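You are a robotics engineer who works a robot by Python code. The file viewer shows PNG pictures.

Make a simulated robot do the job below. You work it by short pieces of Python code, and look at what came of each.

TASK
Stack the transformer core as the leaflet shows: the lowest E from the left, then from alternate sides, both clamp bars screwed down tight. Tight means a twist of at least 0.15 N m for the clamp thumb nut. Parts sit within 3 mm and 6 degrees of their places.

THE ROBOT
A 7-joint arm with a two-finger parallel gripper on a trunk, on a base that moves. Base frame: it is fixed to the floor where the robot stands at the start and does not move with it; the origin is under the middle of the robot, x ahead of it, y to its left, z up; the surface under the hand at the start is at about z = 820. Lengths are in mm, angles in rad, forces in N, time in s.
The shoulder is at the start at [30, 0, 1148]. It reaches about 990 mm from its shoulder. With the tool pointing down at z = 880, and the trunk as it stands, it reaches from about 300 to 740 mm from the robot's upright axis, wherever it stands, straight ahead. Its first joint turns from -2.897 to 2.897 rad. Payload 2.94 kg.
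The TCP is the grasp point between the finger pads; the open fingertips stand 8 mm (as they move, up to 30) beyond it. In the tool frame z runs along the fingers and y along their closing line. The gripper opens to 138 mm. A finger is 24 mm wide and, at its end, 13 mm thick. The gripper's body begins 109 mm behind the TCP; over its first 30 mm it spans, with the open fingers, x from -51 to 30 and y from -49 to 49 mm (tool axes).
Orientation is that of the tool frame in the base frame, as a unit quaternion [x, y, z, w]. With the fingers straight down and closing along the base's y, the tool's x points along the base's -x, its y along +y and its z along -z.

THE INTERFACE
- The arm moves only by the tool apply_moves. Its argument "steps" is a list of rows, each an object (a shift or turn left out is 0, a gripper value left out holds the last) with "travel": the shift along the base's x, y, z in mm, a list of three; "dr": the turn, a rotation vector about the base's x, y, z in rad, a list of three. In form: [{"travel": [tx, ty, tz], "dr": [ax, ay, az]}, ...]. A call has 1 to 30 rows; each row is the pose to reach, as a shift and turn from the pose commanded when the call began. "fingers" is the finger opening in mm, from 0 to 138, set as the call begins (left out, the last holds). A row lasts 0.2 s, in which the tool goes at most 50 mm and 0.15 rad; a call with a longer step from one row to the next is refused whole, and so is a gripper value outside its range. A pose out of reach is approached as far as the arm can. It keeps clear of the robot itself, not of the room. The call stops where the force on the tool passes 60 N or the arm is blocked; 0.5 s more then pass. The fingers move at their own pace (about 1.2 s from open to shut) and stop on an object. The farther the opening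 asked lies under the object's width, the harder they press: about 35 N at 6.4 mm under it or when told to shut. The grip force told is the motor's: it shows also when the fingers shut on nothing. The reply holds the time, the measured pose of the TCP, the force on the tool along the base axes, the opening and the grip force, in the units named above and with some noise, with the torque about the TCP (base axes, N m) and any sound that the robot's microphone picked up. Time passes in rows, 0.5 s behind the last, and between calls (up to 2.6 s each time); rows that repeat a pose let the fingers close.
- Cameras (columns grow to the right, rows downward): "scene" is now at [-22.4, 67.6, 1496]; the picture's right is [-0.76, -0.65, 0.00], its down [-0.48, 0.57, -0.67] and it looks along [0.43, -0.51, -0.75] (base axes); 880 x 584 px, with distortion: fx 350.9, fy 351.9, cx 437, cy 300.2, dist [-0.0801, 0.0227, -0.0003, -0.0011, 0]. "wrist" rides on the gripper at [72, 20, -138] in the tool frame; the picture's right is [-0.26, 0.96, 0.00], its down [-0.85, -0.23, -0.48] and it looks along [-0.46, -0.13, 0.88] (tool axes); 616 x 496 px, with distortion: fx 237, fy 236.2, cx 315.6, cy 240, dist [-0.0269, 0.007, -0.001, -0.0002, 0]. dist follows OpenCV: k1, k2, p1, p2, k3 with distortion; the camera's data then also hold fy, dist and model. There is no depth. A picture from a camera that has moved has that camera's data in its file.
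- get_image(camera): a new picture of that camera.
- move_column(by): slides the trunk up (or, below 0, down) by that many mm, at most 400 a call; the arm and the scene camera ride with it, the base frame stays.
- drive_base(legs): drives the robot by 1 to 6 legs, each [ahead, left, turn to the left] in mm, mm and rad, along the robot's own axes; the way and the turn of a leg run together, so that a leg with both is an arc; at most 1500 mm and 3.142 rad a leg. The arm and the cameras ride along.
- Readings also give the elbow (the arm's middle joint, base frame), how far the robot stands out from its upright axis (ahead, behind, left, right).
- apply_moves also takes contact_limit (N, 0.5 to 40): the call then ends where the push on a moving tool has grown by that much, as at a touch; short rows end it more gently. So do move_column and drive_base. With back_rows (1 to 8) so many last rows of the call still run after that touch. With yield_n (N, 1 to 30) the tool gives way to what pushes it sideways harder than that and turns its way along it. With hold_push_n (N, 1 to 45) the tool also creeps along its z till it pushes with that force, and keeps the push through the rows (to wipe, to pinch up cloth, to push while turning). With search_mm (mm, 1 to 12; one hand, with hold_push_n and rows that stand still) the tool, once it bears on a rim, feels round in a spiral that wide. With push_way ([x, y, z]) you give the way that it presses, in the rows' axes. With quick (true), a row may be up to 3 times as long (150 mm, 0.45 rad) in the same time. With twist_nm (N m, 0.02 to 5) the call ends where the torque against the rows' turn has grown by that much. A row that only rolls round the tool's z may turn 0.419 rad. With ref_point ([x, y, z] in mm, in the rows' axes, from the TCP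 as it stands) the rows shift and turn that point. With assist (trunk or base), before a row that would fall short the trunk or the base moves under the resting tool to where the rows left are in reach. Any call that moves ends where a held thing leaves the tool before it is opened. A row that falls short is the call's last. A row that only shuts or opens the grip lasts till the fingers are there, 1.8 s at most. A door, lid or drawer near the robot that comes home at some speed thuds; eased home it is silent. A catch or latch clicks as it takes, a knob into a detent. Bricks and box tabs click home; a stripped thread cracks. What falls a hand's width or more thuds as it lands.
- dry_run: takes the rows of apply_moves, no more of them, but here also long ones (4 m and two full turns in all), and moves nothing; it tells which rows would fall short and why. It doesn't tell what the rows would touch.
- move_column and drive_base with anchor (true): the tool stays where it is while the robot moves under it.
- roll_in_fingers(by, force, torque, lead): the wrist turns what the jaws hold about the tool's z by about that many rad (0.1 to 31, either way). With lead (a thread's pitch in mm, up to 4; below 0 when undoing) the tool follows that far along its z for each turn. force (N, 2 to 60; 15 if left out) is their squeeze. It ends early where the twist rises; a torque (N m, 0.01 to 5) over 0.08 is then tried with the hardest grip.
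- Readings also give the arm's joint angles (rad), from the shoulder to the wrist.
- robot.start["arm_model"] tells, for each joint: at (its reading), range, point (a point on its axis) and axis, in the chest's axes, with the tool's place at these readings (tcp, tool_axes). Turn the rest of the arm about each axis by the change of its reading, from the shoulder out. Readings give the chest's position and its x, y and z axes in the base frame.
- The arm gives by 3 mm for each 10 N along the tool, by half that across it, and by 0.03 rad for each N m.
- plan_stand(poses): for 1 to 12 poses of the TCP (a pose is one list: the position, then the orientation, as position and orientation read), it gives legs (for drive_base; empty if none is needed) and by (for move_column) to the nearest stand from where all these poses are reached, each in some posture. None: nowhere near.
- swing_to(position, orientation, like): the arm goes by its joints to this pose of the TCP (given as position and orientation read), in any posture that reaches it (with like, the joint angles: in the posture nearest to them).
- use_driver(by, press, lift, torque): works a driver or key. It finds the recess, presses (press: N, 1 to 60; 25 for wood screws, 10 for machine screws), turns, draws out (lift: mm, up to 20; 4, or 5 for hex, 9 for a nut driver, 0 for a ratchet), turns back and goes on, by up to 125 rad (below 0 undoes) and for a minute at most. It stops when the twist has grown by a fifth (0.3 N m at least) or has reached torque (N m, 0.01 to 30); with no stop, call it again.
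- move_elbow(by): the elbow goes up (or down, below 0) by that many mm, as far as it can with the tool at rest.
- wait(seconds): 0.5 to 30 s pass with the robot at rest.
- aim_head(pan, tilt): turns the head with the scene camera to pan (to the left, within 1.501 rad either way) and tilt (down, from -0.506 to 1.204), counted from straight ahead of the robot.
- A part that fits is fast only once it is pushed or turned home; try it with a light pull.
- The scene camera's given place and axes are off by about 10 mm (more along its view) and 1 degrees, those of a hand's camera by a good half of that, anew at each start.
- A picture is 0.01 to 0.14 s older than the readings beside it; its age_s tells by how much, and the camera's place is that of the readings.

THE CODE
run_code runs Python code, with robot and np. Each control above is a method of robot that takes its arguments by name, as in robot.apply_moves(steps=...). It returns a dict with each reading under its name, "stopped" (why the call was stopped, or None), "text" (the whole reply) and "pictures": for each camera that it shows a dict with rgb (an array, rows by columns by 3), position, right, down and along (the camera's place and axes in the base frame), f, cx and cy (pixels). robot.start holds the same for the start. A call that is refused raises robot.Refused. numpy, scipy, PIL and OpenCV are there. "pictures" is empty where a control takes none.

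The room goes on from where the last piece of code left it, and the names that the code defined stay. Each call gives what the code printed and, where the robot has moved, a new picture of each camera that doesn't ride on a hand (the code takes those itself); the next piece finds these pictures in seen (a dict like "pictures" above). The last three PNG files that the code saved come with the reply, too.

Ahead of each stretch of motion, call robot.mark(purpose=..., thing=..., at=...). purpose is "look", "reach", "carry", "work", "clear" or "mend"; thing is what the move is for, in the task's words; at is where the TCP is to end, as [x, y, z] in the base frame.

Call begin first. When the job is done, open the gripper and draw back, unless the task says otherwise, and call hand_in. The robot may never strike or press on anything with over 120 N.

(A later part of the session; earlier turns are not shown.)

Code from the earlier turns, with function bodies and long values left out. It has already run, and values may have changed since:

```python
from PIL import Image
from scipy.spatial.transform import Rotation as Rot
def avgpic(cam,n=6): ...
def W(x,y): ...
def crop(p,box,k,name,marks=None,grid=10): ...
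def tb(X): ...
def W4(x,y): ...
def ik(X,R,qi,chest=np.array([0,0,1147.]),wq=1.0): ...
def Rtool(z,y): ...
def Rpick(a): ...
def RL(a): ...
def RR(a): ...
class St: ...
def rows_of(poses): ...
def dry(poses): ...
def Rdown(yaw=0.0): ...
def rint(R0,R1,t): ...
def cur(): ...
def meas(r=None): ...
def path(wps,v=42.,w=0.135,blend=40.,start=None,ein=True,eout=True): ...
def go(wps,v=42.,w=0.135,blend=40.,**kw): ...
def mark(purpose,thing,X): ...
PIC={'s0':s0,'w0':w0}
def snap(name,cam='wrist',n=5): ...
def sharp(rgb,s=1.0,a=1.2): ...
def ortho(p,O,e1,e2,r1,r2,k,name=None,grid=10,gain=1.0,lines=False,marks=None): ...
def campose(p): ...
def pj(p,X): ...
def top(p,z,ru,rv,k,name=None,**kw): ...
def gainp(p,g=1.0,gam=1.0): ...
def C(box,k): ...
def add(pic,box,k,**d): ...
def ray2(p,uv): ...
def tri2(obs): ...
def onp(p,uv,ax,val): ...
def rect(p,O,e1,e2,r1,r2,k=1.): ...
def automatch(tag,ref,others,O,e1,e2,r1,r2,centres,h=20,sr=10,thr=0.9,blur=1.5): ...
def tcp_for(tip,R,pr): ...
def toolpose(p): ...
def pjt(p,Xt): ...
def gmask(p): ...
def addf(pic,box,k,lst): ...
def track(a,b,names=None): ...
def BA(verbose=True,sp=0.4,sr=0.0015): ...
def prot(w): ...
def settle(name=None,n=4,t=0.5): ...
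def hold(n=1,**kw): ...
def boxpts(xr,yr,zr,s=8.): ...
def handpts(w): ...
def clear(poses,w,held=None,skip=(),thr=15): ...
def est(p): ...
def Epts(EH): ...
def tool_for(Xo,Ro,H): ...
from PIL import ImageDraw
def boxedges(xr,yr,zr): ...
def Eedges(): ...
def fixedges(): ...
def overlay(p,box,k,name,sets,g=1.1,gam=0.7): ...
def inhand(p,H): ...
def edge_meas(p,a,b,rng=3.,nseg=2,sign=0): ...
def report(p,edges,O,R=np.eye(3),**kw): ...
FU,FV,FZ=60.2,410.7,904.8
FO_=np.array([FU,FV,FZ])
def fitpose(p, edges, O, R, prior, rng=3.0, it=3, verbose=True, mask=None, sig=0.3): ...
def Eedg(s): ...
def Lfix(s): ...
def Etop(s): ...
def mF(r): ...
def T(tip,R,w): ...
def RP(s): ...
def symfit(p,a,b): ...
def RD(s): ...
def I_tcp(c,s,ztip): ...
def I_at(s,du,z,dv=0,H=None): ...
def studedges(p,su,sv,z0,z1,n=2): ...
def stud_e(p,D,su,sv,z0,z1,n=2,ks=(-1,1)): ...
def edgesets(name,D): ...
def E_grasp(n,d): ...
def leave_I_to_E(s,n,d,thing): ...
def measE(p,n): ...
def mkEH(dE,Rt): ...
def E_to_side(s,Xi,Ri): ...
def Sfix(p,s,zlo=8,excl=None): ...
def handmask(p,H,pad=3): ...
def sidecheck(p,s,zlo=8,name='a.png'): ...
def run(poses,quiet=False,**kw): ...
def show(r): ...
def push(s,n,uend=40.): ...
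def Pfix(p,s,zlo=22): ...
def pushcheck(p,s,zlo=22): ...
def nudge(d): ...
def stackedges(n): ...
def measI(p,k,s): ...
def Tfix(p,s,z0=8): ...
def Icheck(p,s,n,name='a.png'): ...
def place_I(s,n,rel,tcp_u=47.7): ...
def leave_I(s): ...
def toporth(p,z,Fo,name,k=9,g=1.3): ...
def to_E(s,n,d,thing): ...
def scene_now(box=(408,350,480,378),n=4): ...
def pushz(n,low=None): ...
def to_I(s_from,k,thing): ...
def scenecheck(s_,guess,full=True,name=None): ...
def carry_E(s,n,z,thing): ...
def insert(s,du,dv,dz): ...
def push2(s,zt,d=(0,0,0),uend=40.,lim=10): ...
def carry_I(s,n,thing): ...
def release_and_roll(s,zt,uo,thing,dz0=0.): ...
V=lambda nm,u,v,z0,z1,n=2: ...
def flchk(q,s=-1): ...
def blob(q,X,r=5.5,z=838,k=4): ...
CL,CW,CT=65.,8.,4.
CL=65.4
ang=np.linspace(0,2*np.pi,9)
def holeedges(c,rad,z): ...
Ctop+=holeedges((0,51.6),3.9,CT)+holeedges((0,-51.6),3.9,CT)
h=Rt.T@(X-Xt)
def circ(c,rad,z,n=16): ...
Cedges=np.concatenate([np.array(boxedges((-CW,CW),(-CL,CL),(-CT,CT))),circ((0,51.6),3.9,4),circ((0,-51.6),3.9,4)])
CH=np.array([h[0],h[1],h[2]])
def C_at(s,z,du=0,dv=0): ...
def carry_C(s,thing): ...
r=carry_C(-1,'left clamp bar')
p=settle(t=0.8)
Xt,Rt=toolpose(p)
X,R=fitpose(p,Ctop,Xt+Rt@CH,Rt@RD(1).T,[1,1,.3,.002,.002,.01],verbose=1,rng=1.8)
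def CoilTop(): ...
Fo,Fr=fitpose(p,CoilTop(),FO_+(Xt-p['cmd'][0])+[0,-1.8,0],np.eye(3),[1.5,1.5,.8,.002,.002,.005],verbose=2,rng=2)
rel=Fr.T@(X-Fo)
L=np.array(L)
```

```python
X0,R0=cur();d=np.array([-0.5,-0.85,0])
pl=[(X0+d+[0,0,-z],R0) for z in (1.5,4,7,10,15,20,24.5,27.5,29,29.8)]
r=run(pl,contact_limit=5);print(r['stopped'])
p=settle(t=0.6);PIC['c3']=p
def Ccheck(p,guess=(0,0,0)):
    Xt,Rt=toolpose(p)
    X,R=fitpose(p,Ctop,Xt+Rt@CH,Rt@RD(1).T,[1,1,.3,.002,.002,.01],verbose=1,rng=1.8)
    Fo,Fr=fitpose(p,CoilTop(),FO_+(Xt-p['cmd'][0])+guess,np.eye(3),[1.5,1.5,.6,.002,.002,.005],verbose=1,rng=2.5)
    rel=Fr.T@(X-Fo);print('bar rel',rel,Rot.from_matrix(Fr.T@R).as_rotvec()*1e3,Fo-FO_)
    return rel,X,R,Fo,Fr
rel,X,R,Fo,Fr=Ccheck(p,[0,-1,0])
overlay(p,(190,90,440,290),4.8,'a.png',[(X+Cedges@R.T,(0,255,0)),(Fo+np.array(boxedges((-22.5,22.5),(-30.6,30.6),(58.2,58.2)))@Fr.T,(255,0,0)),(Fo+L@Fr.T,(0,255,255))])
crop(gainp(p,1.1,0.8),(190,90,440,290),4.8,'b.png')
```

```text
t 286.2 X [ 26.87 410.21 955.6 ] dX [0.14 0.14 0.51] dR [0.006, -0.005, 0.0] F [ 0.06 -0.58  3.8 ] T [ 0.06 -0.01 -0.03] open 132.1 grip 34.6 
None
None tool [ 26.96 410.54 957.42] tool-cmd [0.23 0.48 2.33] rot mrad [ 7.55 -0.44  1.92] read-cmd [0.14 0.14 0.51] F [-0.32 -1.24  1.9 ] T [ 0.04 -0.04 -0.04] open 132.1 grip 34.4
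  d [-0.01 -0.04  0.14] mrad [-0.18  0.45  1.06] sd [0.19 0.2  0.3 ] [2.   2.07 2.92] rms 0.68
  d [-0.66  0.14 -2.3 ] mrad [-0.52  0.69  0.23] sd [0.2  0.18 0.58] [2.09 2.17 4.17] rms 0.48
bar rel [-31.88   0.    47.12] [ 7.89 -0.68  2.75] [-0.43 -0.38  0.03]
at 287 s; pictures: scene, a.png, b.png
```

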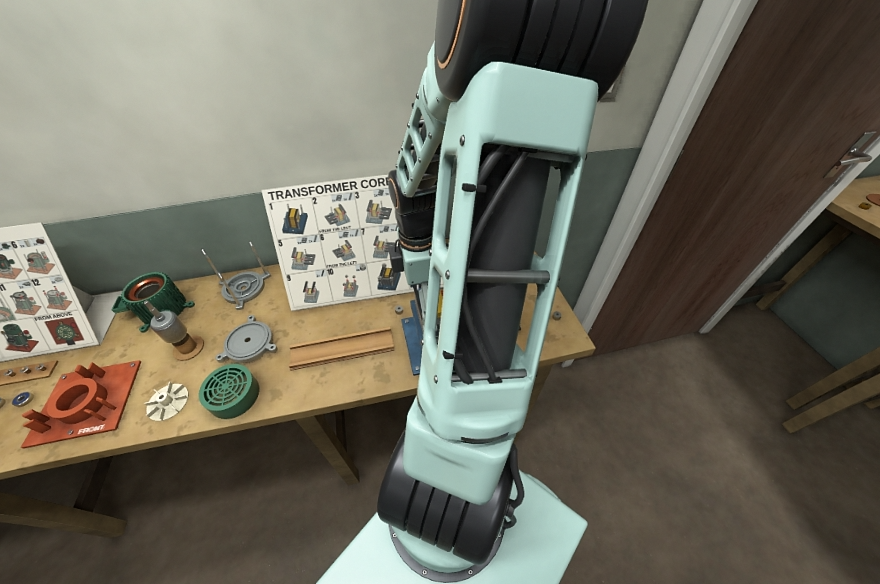

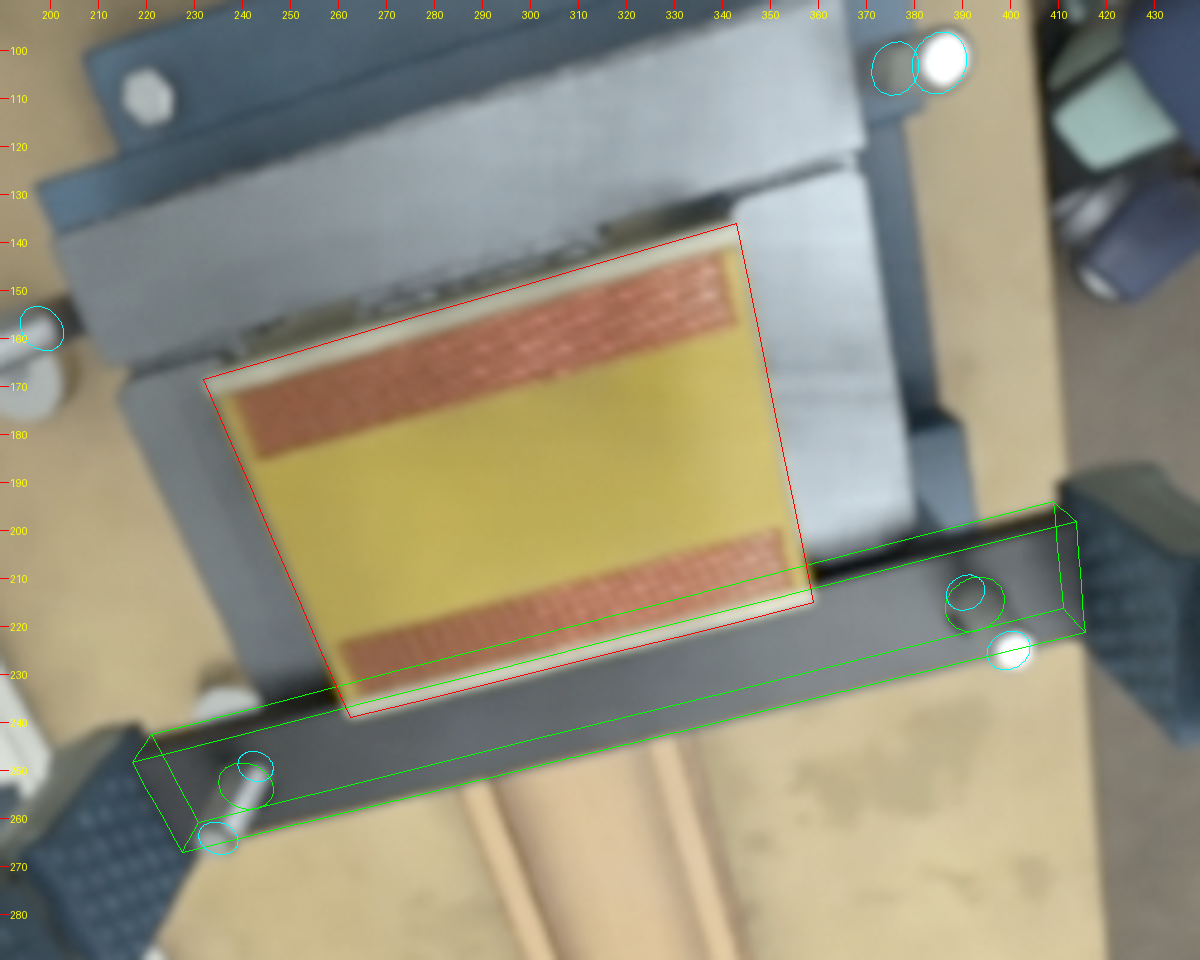

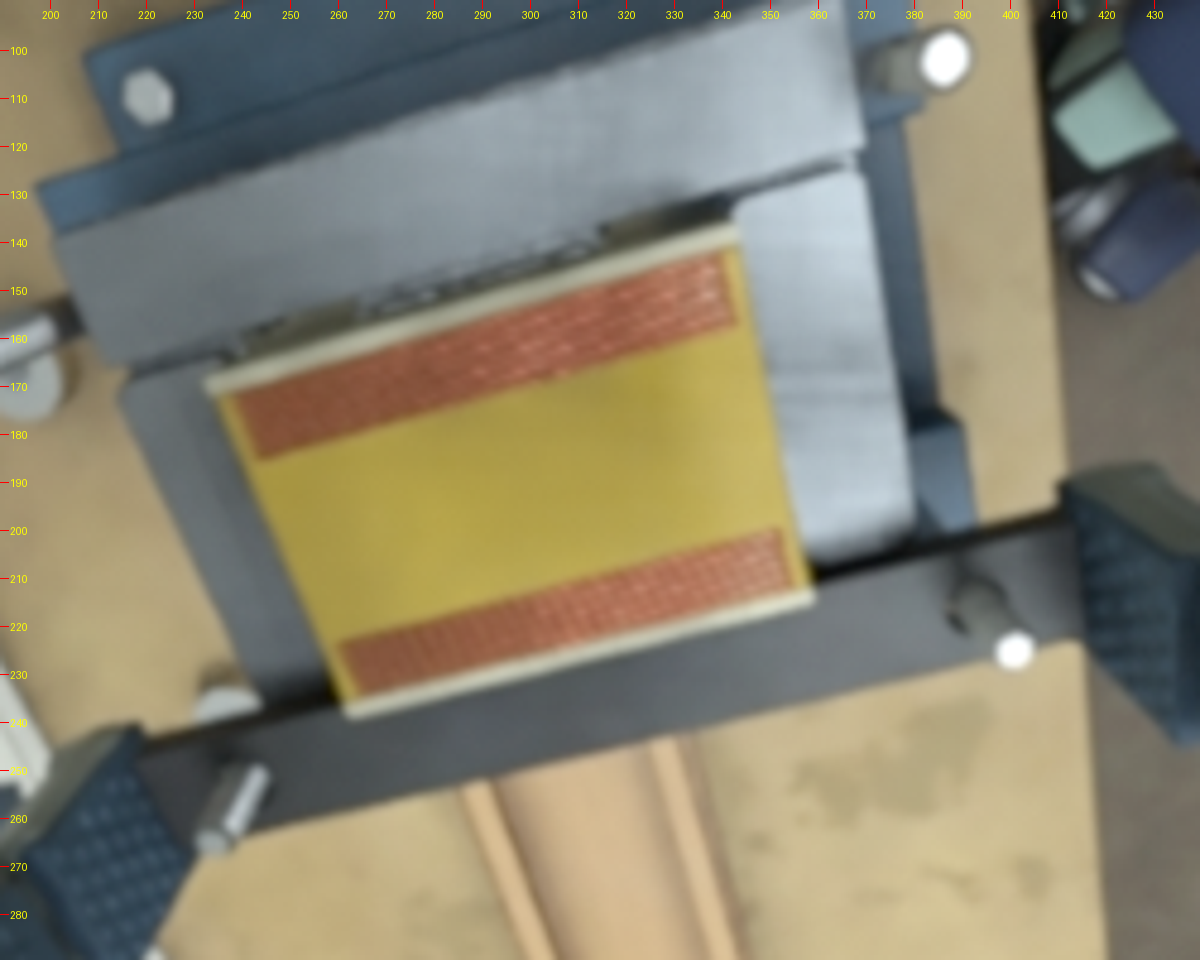

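```python
X0,R0=cur();Xg=np.array([249.6,449.8,830.6+prot(132)])
mark('clear','left clamp bar',X0+[10,0,35])
r=run([(X0+[0,0,0.8],R0)],fingers=138,quiet=True)
pl=path([(X0+[0,0,34],R0,16),([130,420,998],R0,40),(Xg+[-8,-3,100],R0,50),(Xg+[0,0,26],R0)],v=36)
pl+=[(Xg+[0,0,dz],R0) for dz in (14,4,0)]
clear(pl,138,thr=15)
mark('reach','right clamp bar',Xg)
r=run(pl);print(r['stopped'])
p=settle();PIC['c4']=p;Xt,Rt=toolpose(p)
X,R=fitpose(p,Ctop,np.array([250,450,836.]),np.eye(3),[2,2,.5,.002,.002,.02],verbose=1,rng=2.2)
h=Rt.T@(X-Xt);print('in hand',h,'yaw',Rot.from_matrix(R@(Rt@RD(1).T).T).as_rotvec()*1e3, X)
overlay(p,(150,20,490,360),3.3,'a.png',[(X+Cedges@R.T,(0,255,0))])
```

```text
clear: {'table': (13.8, 14, 'hand'), 'stud-1+1': (13.9, 0, 'hand')} 15 rows
t 290.8 X [249.07 448.65 839.9 ] dX [-0.53 -1.15 -1.96] dR [0.001, -0.003, 0.0] F [-0.02 -0.64  0.2 ] T [-0.01 -0.01  0.03] open 138.2 grip 0.1 
None
None tool [249.26 448.51 840.35] tool-cmd [-0.34 -1.29 -1.51] rot mrad [ 3.04 -1.5   0.92] read-cmd [-0.65 -1.   -1.76] F [-0.08 -0.56  0.1 ] T [ 0.    0.   -0.02] open 138.2 grip 0.0
  d [ 0.52 -0.66  0.06] mrad [-0.15  0.42  0.95] sd [0.19 0.16 0.32] [2.   2.06 2.75] rms 0.41
in hand [ 1.25 -0.81  4.29] yaw [-3.19  1.92  0.03] [250.52 449.34 836.06]
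at 291 s; pictures: scene, a.png
```

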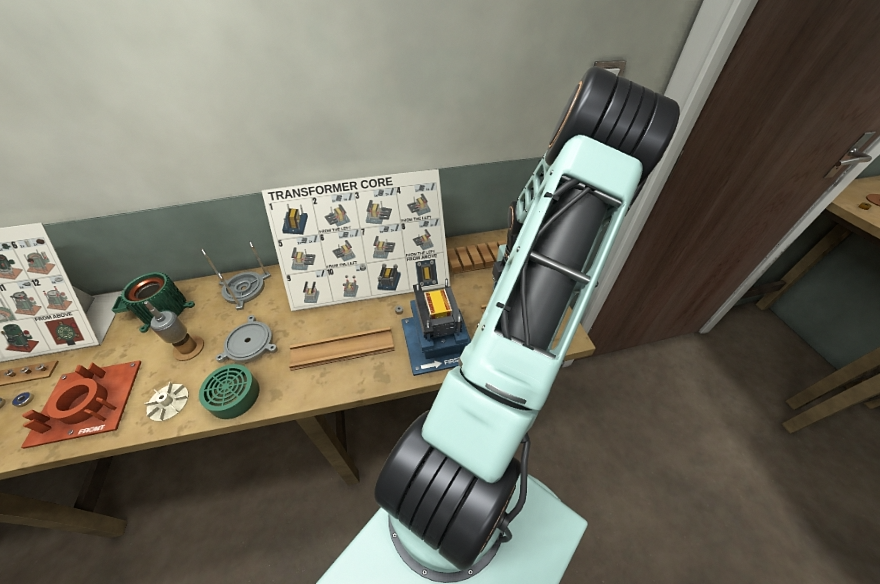

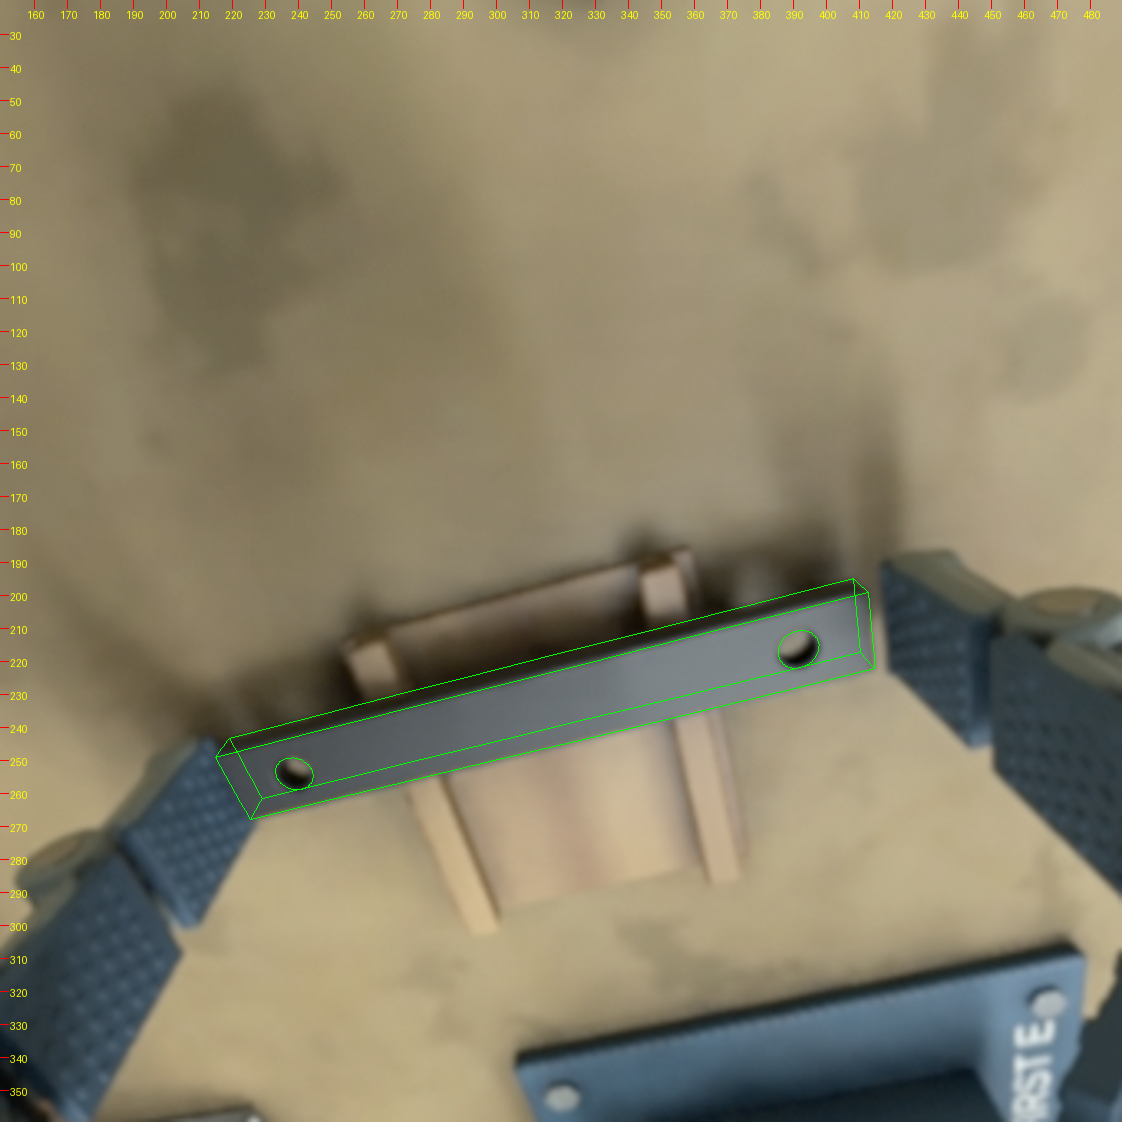

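```python
r=hold(1,fingers=124.5);print(r['opening'],r['gripper_force'])
assert abs(r['opening']-132)<1.5
CH=np.array([h[0],0.1,h[2]])
r=carry_C(1,'right clamp bar');print(r['stopped'])
p=settle(t=0.8);PIC['c5']=p
Xt,Rt=toolpose(p)
X,R=fitpose(p,Ctop,Xt+Rt@CH,Rt@RD(1).T,[1,1,.3,.002,.002,.01],verbose=1,rng=1.8)
overlay(p,(190,150,450,380),4.5,'a.png',[(X+Cedges@R.T,(0,255,0)),(FO_+(Xt-p['cmd'][0])+np.array(boxedges((-22.5,22.5),(-30.6,30.6),(58.2,58.2))),(255,0,0)),(FO_+(Xt-p['cmd'][0])+L,(0,255,255))])
```

```text
t 292.6 X [249.05 449.01 840.3 ] dX [-0.55 -0.79 -1.56] dR [0.001, -0.003, 0.0] F [ 0.1  -0.02  0.14] T [-0.02  0.02 -0.05] open 132.1 grip 34.8 
132.1 34.8
clear: {'coil': (14.5, 10, 'held'), 'Crest': (13.7, 0, 'held'), 'stud+1-1': (9.3, 10, 'held'), 'stud+1+1': (9.3, 10, 'held')} 11 rows
t 295.5 X [ 90.77 411.71 982.3 ] dX [-0.18  0.91 -1.29] dR [0.001, -0.003, 0.0] F [-1.08 -1.56 -1.  ] T [ 0.03 -0.02 -0.02] open 132.1 grip 34.7 
None
None tool [ 91.   411.26 983.33] tool-cmd [ 0.05  0.46 -0.26] rot mrad [ 4.57 -2.24  0.33] read-cmd [ 0.1   0.87 -1.09] F [-0.12 -0.34 -1.4 ] T [ 0.03 -0.01 -0.01] open 132.1 grip 33.8
  d [-0.25 -0.32 -0.1 ] mrad [-0.29  0.36 -1.63] sd [0.15 0.16 0.25] [2.01 2.05 2.37] rms 0.36
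at 296 s; pictures: scene, a.png
```

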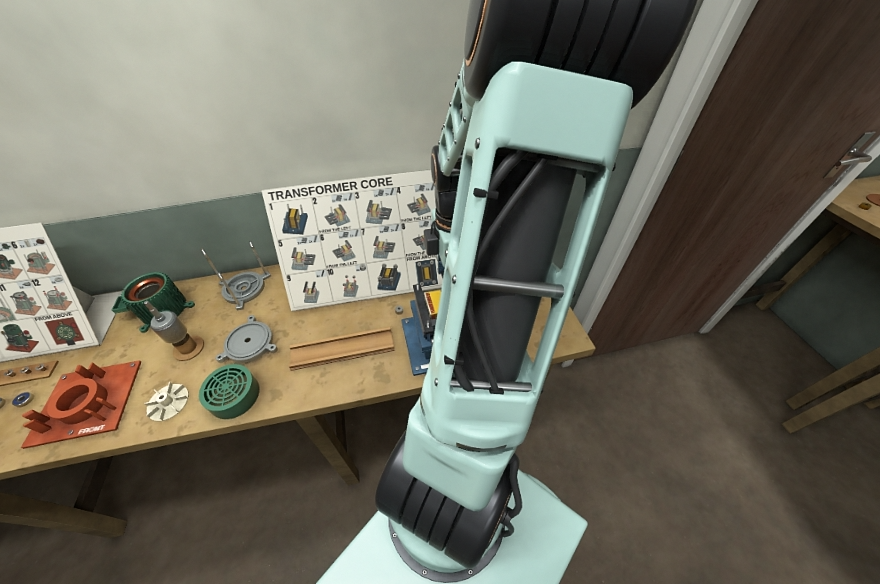

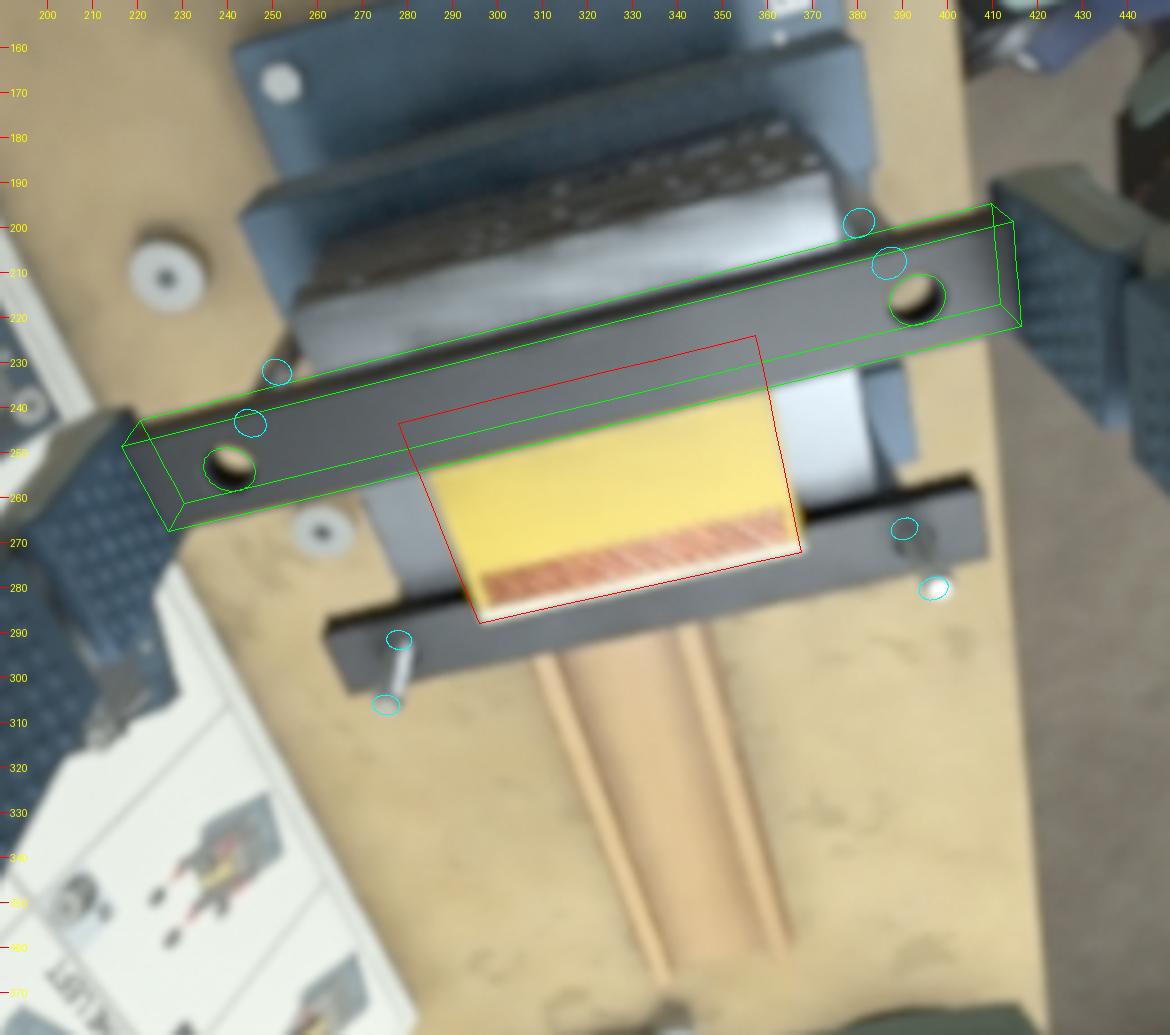

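```python
ed=[('tL',(-22.3,-27,58.2),(-22.3,27,58.2),{'n':3}),('tN',(-19,-30.4,58.2),(8,-30.4,58.2),{'n':2}),('tF',(-19,30.4,58.2),(8,30.4,58.2),{'n':2}),('stR',(40.2,-44,42),(40.2,44,42),{'n':3}),('shO',(49.3,-60,0),(49.3,60,0),{'n':3,'w':.5}),('shE',(30,-65.5,0),(46,-65.5,0),{'n':1,'w':.7}),('shE2',(36,65.5,0),(46,65.5,0),{'n':1,'w':.7})]
Fo,Fr=fitpose(p,ed,FO_+(Xt-p['cmd'][0]),np.eye(3),[1.5,1.5,.8,.002,.002,.005],verbose=2,rng=2)
rel=Fr.T@(X-Fo);print('bar rel',rel,Rot.from_matrix(Fr.T@R).as_rotvec()*1e3,Fo-FO_)
for uv in [(397.8,280.0),(276.2,305.6)]: print(Fr.T@(onp(p,uv,2,Fo[2]+64.5)-Fo))
overlay(p,(220,170,430,320),5.6,'a.png',[(X+Cedges@R.T,(0,255,0)),(Fo+np.array(boxedges((-22.5,22.5),(-30.6,30.6),(58.2,58.2)))@Fr.T,(255,0,0)),(Fo+L@Fr.T,(0,255,255)),(Fo+np.array(boxedges((-40,40),(-48,48),(42,42)))@Fr.T,(255,0,255))])
```

```text
d [ 0.86 -0.86  1.32] mrad [ 0.21  0.32 -0.66] sd [0.26 0.17 0.52] [1.9  1.98 3.59] rms 0.31
   [('tL', 0.34), ('tL', 0.42), ('tL', 0.45), ('tN', 0.11), ('tN', 0.23), ('tF', -0.21), ('tF', -0.67), ('stR', -0.11), ('stR', -0.18), ('stR', -0.39), ('shO', 0.04), ('shO', -0.16), ('shO', -0.32), ('shE', 0.2), ('shE2', 0.05)]
bar rel [30.87  0.6  73.09] [ 4.07 -2.2  -0.63] [ 0.91 -0.4   1.06]
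[-31.55 -51.22  64.5 ]
[-31.32  51.02  64.48]
at 296 s; pictures: a.png
```

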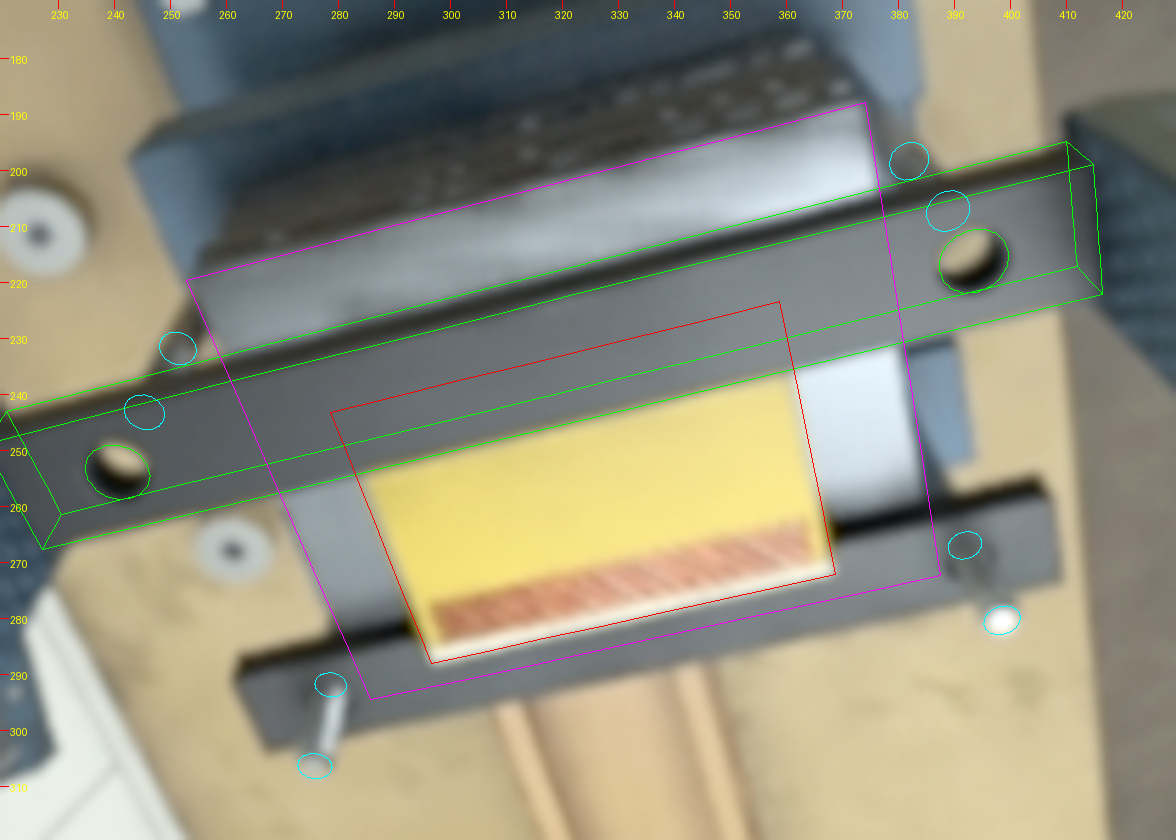

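```python
X0,R0=cur();d=np.array([0.45,-0.45,0])
pl=[(X0+d+[0,0,-z],R0) for z in (1.5,4,7,10,15,20,24.5,27,28.3,29)]
r=run(pl,contact_limit=5);print(r['stopped'])
p=settle(t=0.6);PIC['c6']=p
crop(gainp(p,1.1,0.8),(190,150,450,380),4.5,'a.png')
```

```text
t 298.4 X [ 91.53 411.03 954.9 ] dX [0.13 0.68 0.31] dR [0.001, -0.003, 0.0] F [0.48 0.36 3.5 ] T [ 0.    0.01 -0.01] open 132.1 grip 34.3 
None
None tool [ 92.04 409.58 956.38] tool-cmd [ 0.64 -0.77  1.79] rot mrad [ 3.42 -1.21  3.23] read-cmd [0.13 0.68 0.31] F [-0.58  0.44  3.2 ] T [0.02 0.   0.  ] open 132.1 grip 34.6
at 299 s; pictures: scene, a.png
```

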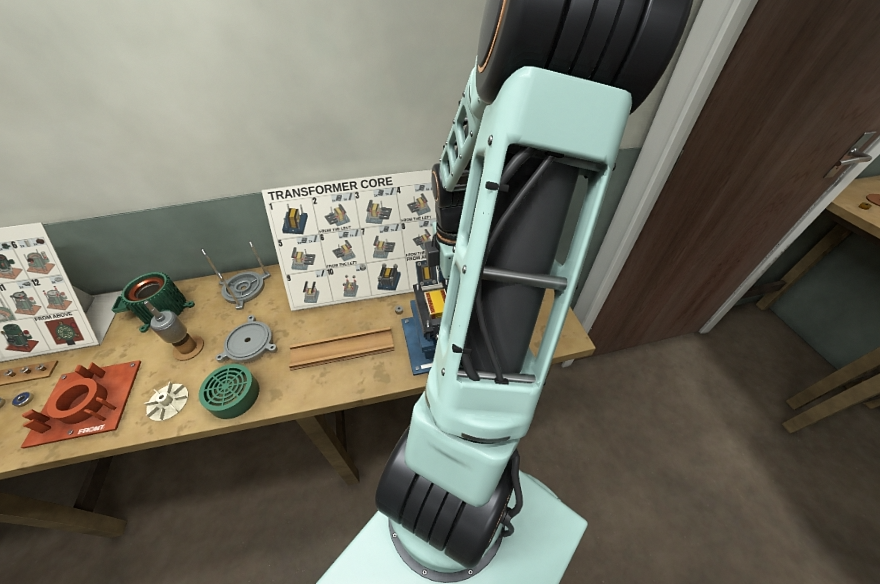

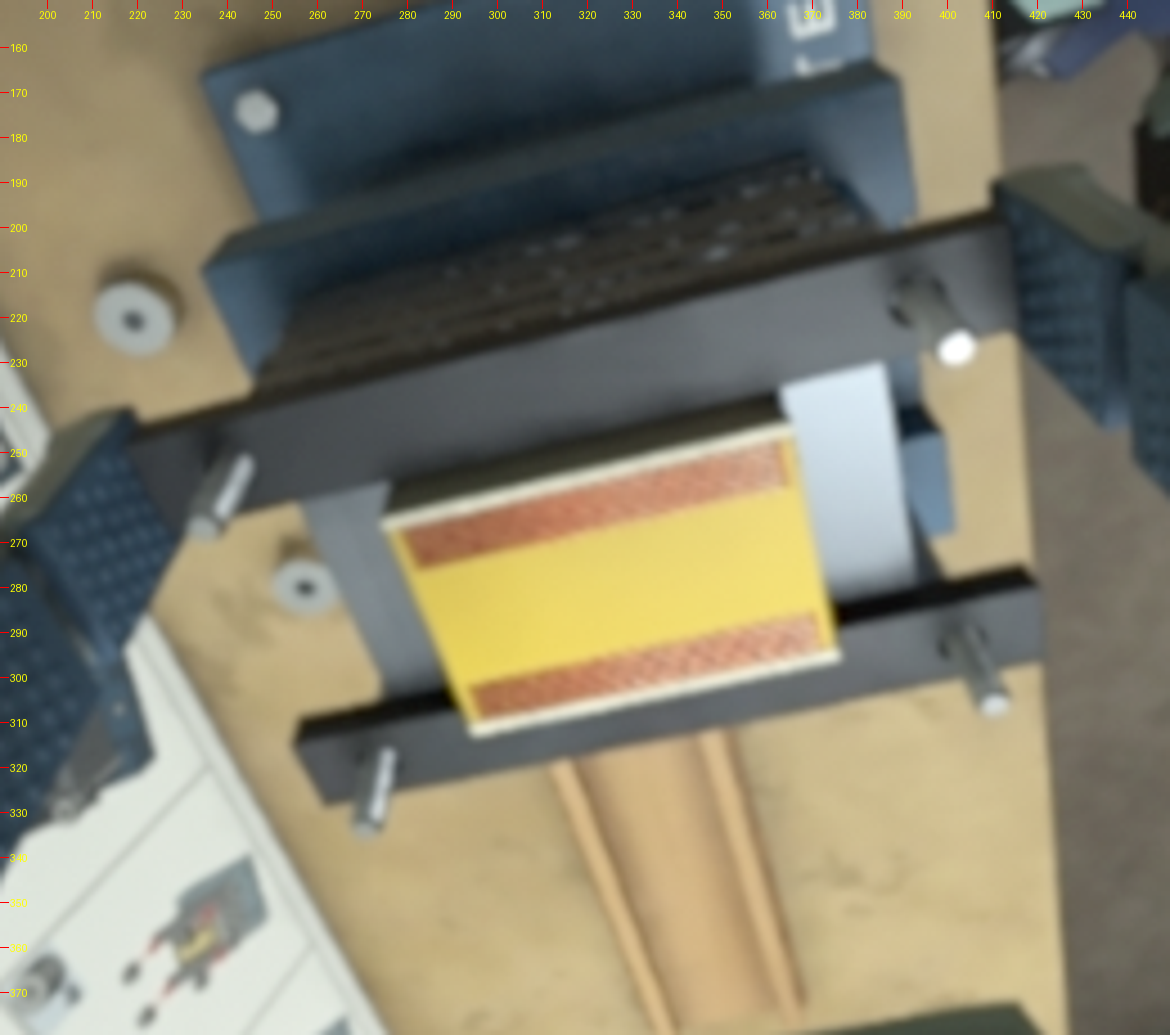

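```python
s0_=PIC['s0'];w0=PIC['w0']
print(w0['rgb'].shape,tb(w0['position']))
Image.fromarray(gainp(w0,1.2,0.8)['rgb']).resize((1232,992),Image.BICUBIC).save('a.png')
Image.fromarray(gainp(s0_,1.1,0.8)['rgb']).resize((1320,876),Image.BICUBIC).save('b.png')
Image.fromarray(gainp(PIC['w1'],1.2,0.8)['rgb']).resize((1232,992),Image.BICUBIC).save('c.png')
```

```text
(496, 616, 3) [ 185.13  226.46 1403.  ]
at 299 s; pictures: a.png, b.png, c.png
```

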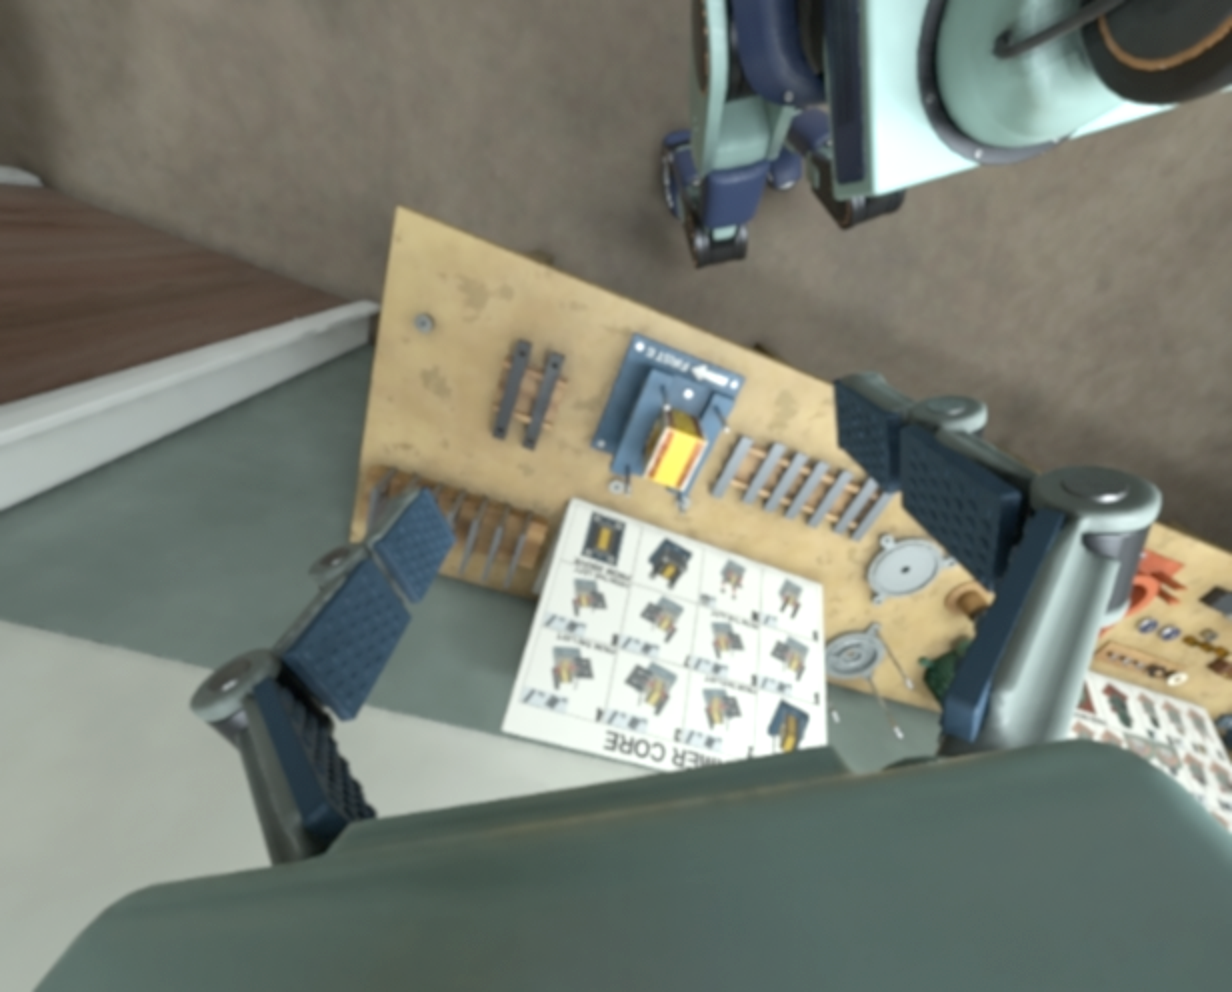

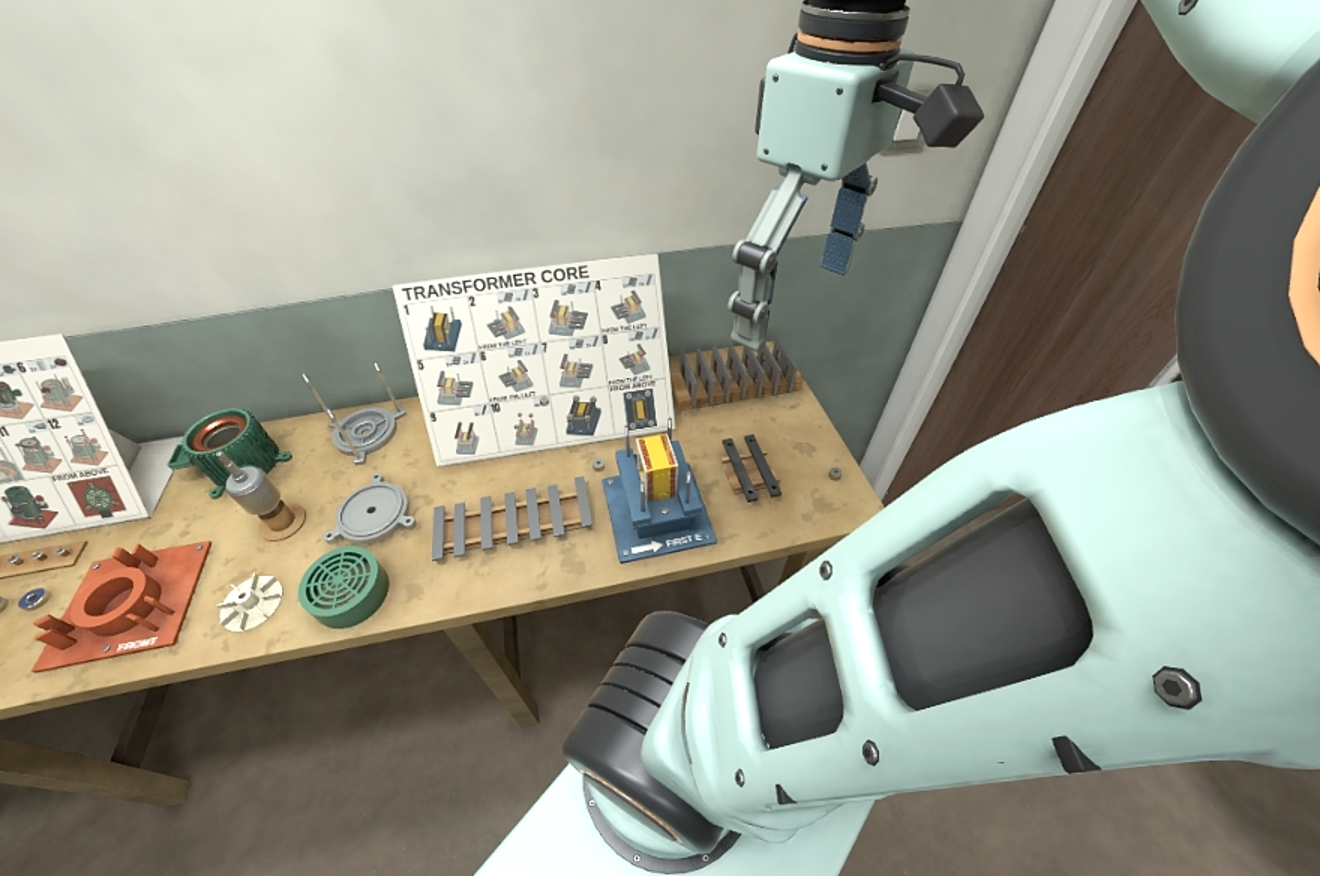

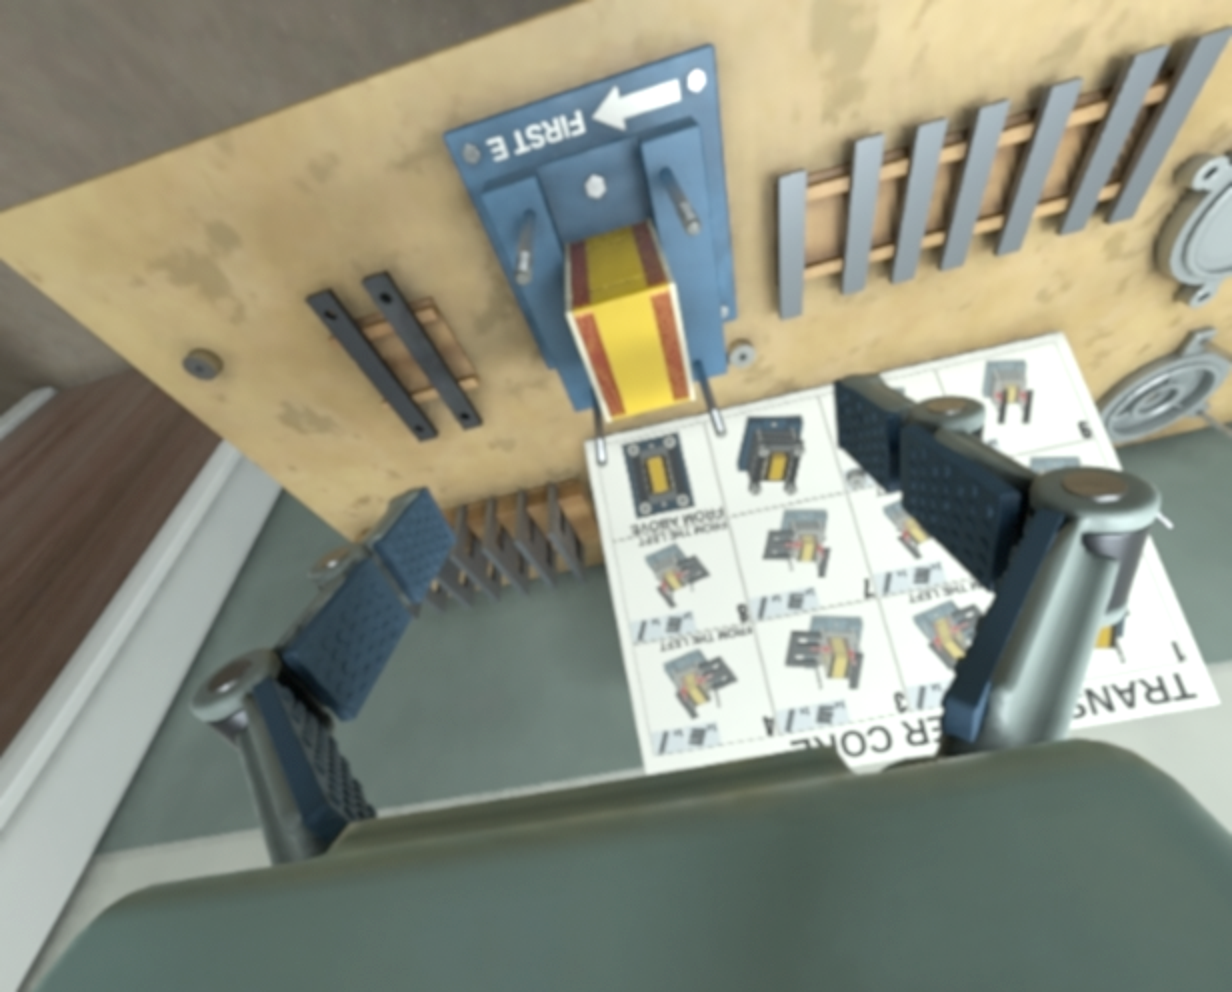

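```python
crop(gainp(w0,1.2,0.8),(530,260,616,370),10,'a.png')
s=avgpic('scene',8)
crop(gainp(s,1.1,0.8),(0,230,290,470),4.2,'b.png')
crop(gainp(PIC['c6'],1.0,1.0),(170,320,290,400),9,'c.png')
```

```text
at 299 s; pictures: a.png, b.png, c.png
```

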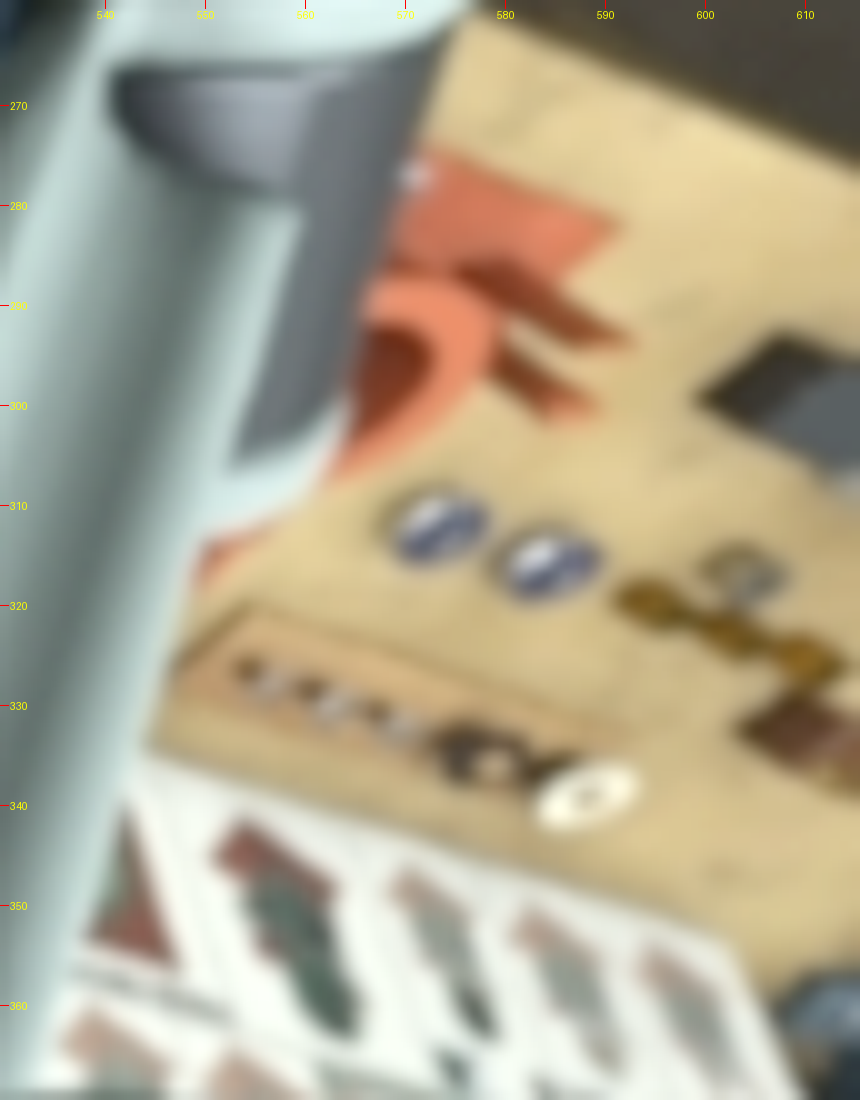

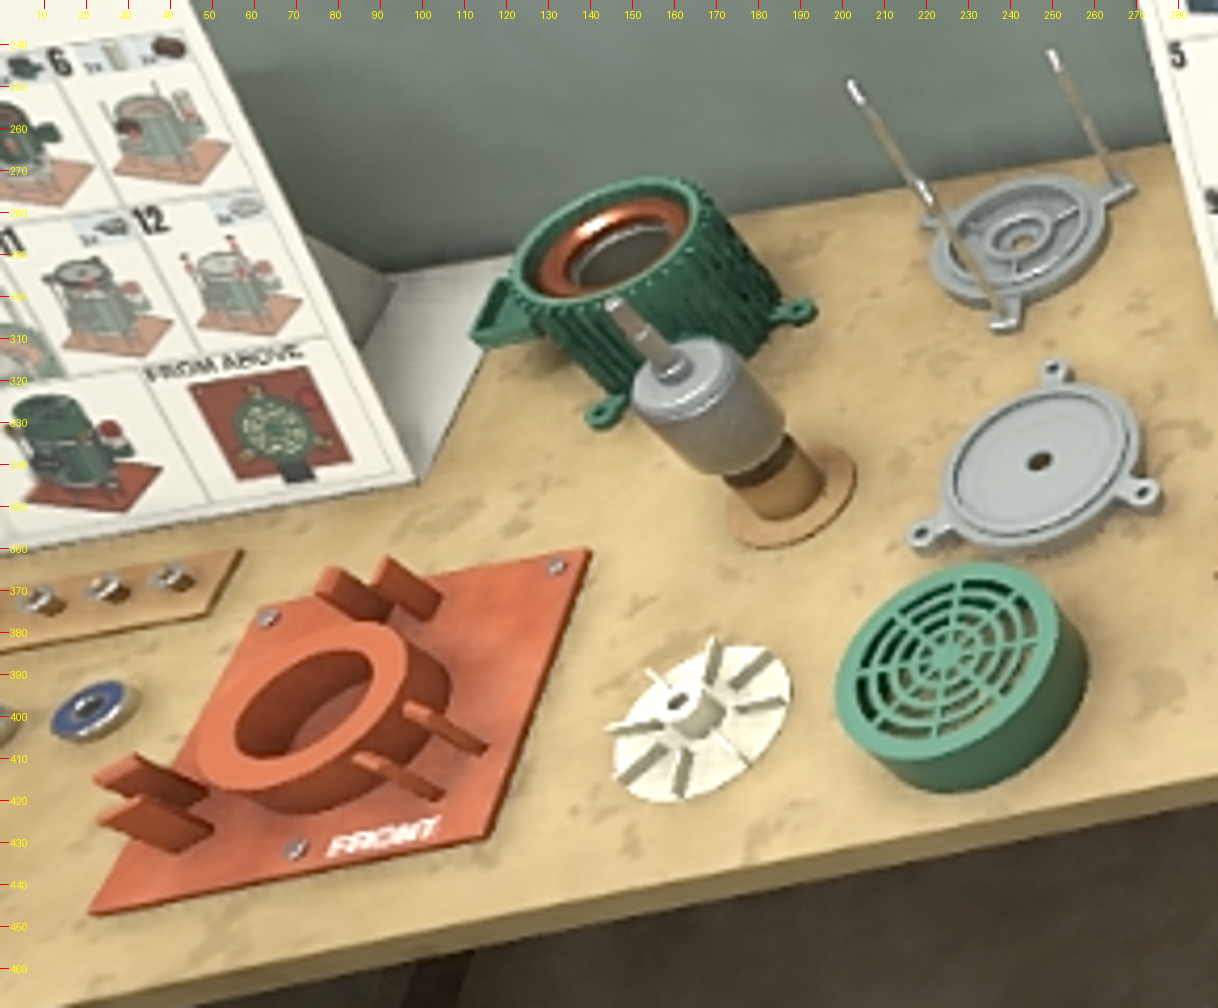

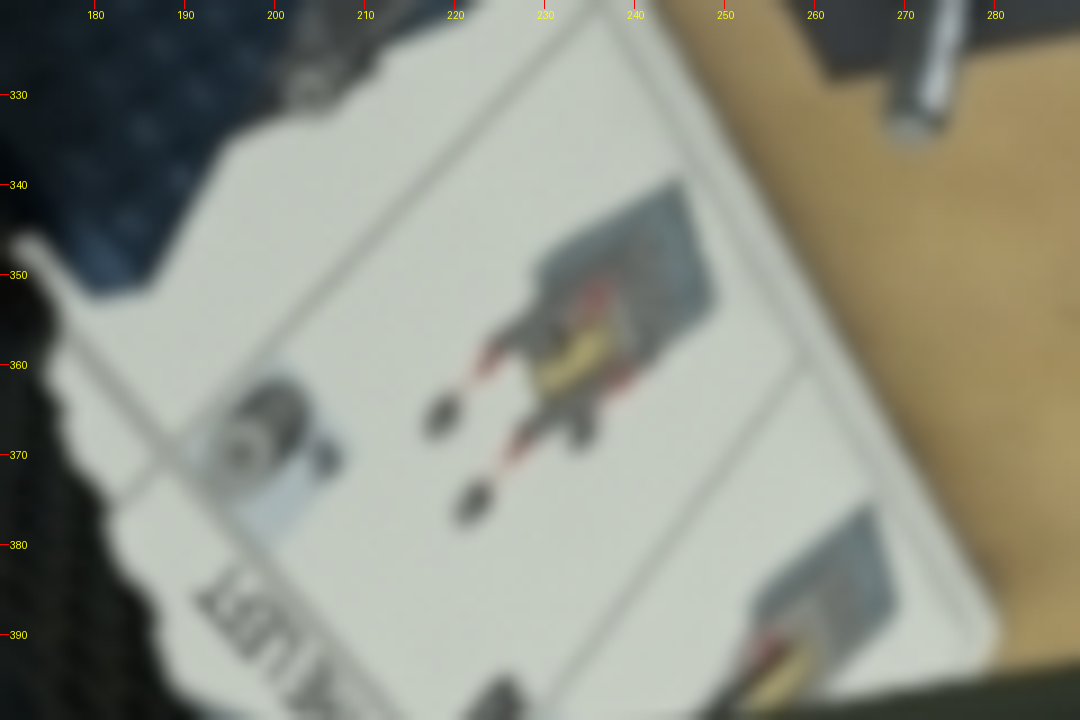

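```python
def sheet(names,fn,g=1.3,box=(0,0,616,400),k=1.25):
    w,h=int((box[2]-box[0])*k),int((box[3]-box[1])*k);W_=Image.new('RGB',(2*w,h*((len(names)+1)//2)))
    for i,n in enumerate(names):
        im=Image.fromarray(gainp(PIC[n],g,0.75)['rgb']).crop(box).resize((w,h),Image.BICUBIC);ImageDraw.Draw(im).text((5,5),n,fill=(255,0,0));W_.paste(im,((i%2)*w,(i//2)*h))
    W_.save(fn)
sheet(['w2','w3','w4','g1'],'a.png')
sheet(['g2a','g3a','g4a','g5a'],'b.png')
sheet(['c1','c4','i12','r3'],'c.png')
```

```text
at 299 s; pictures: a.png, b.png, c.png
```

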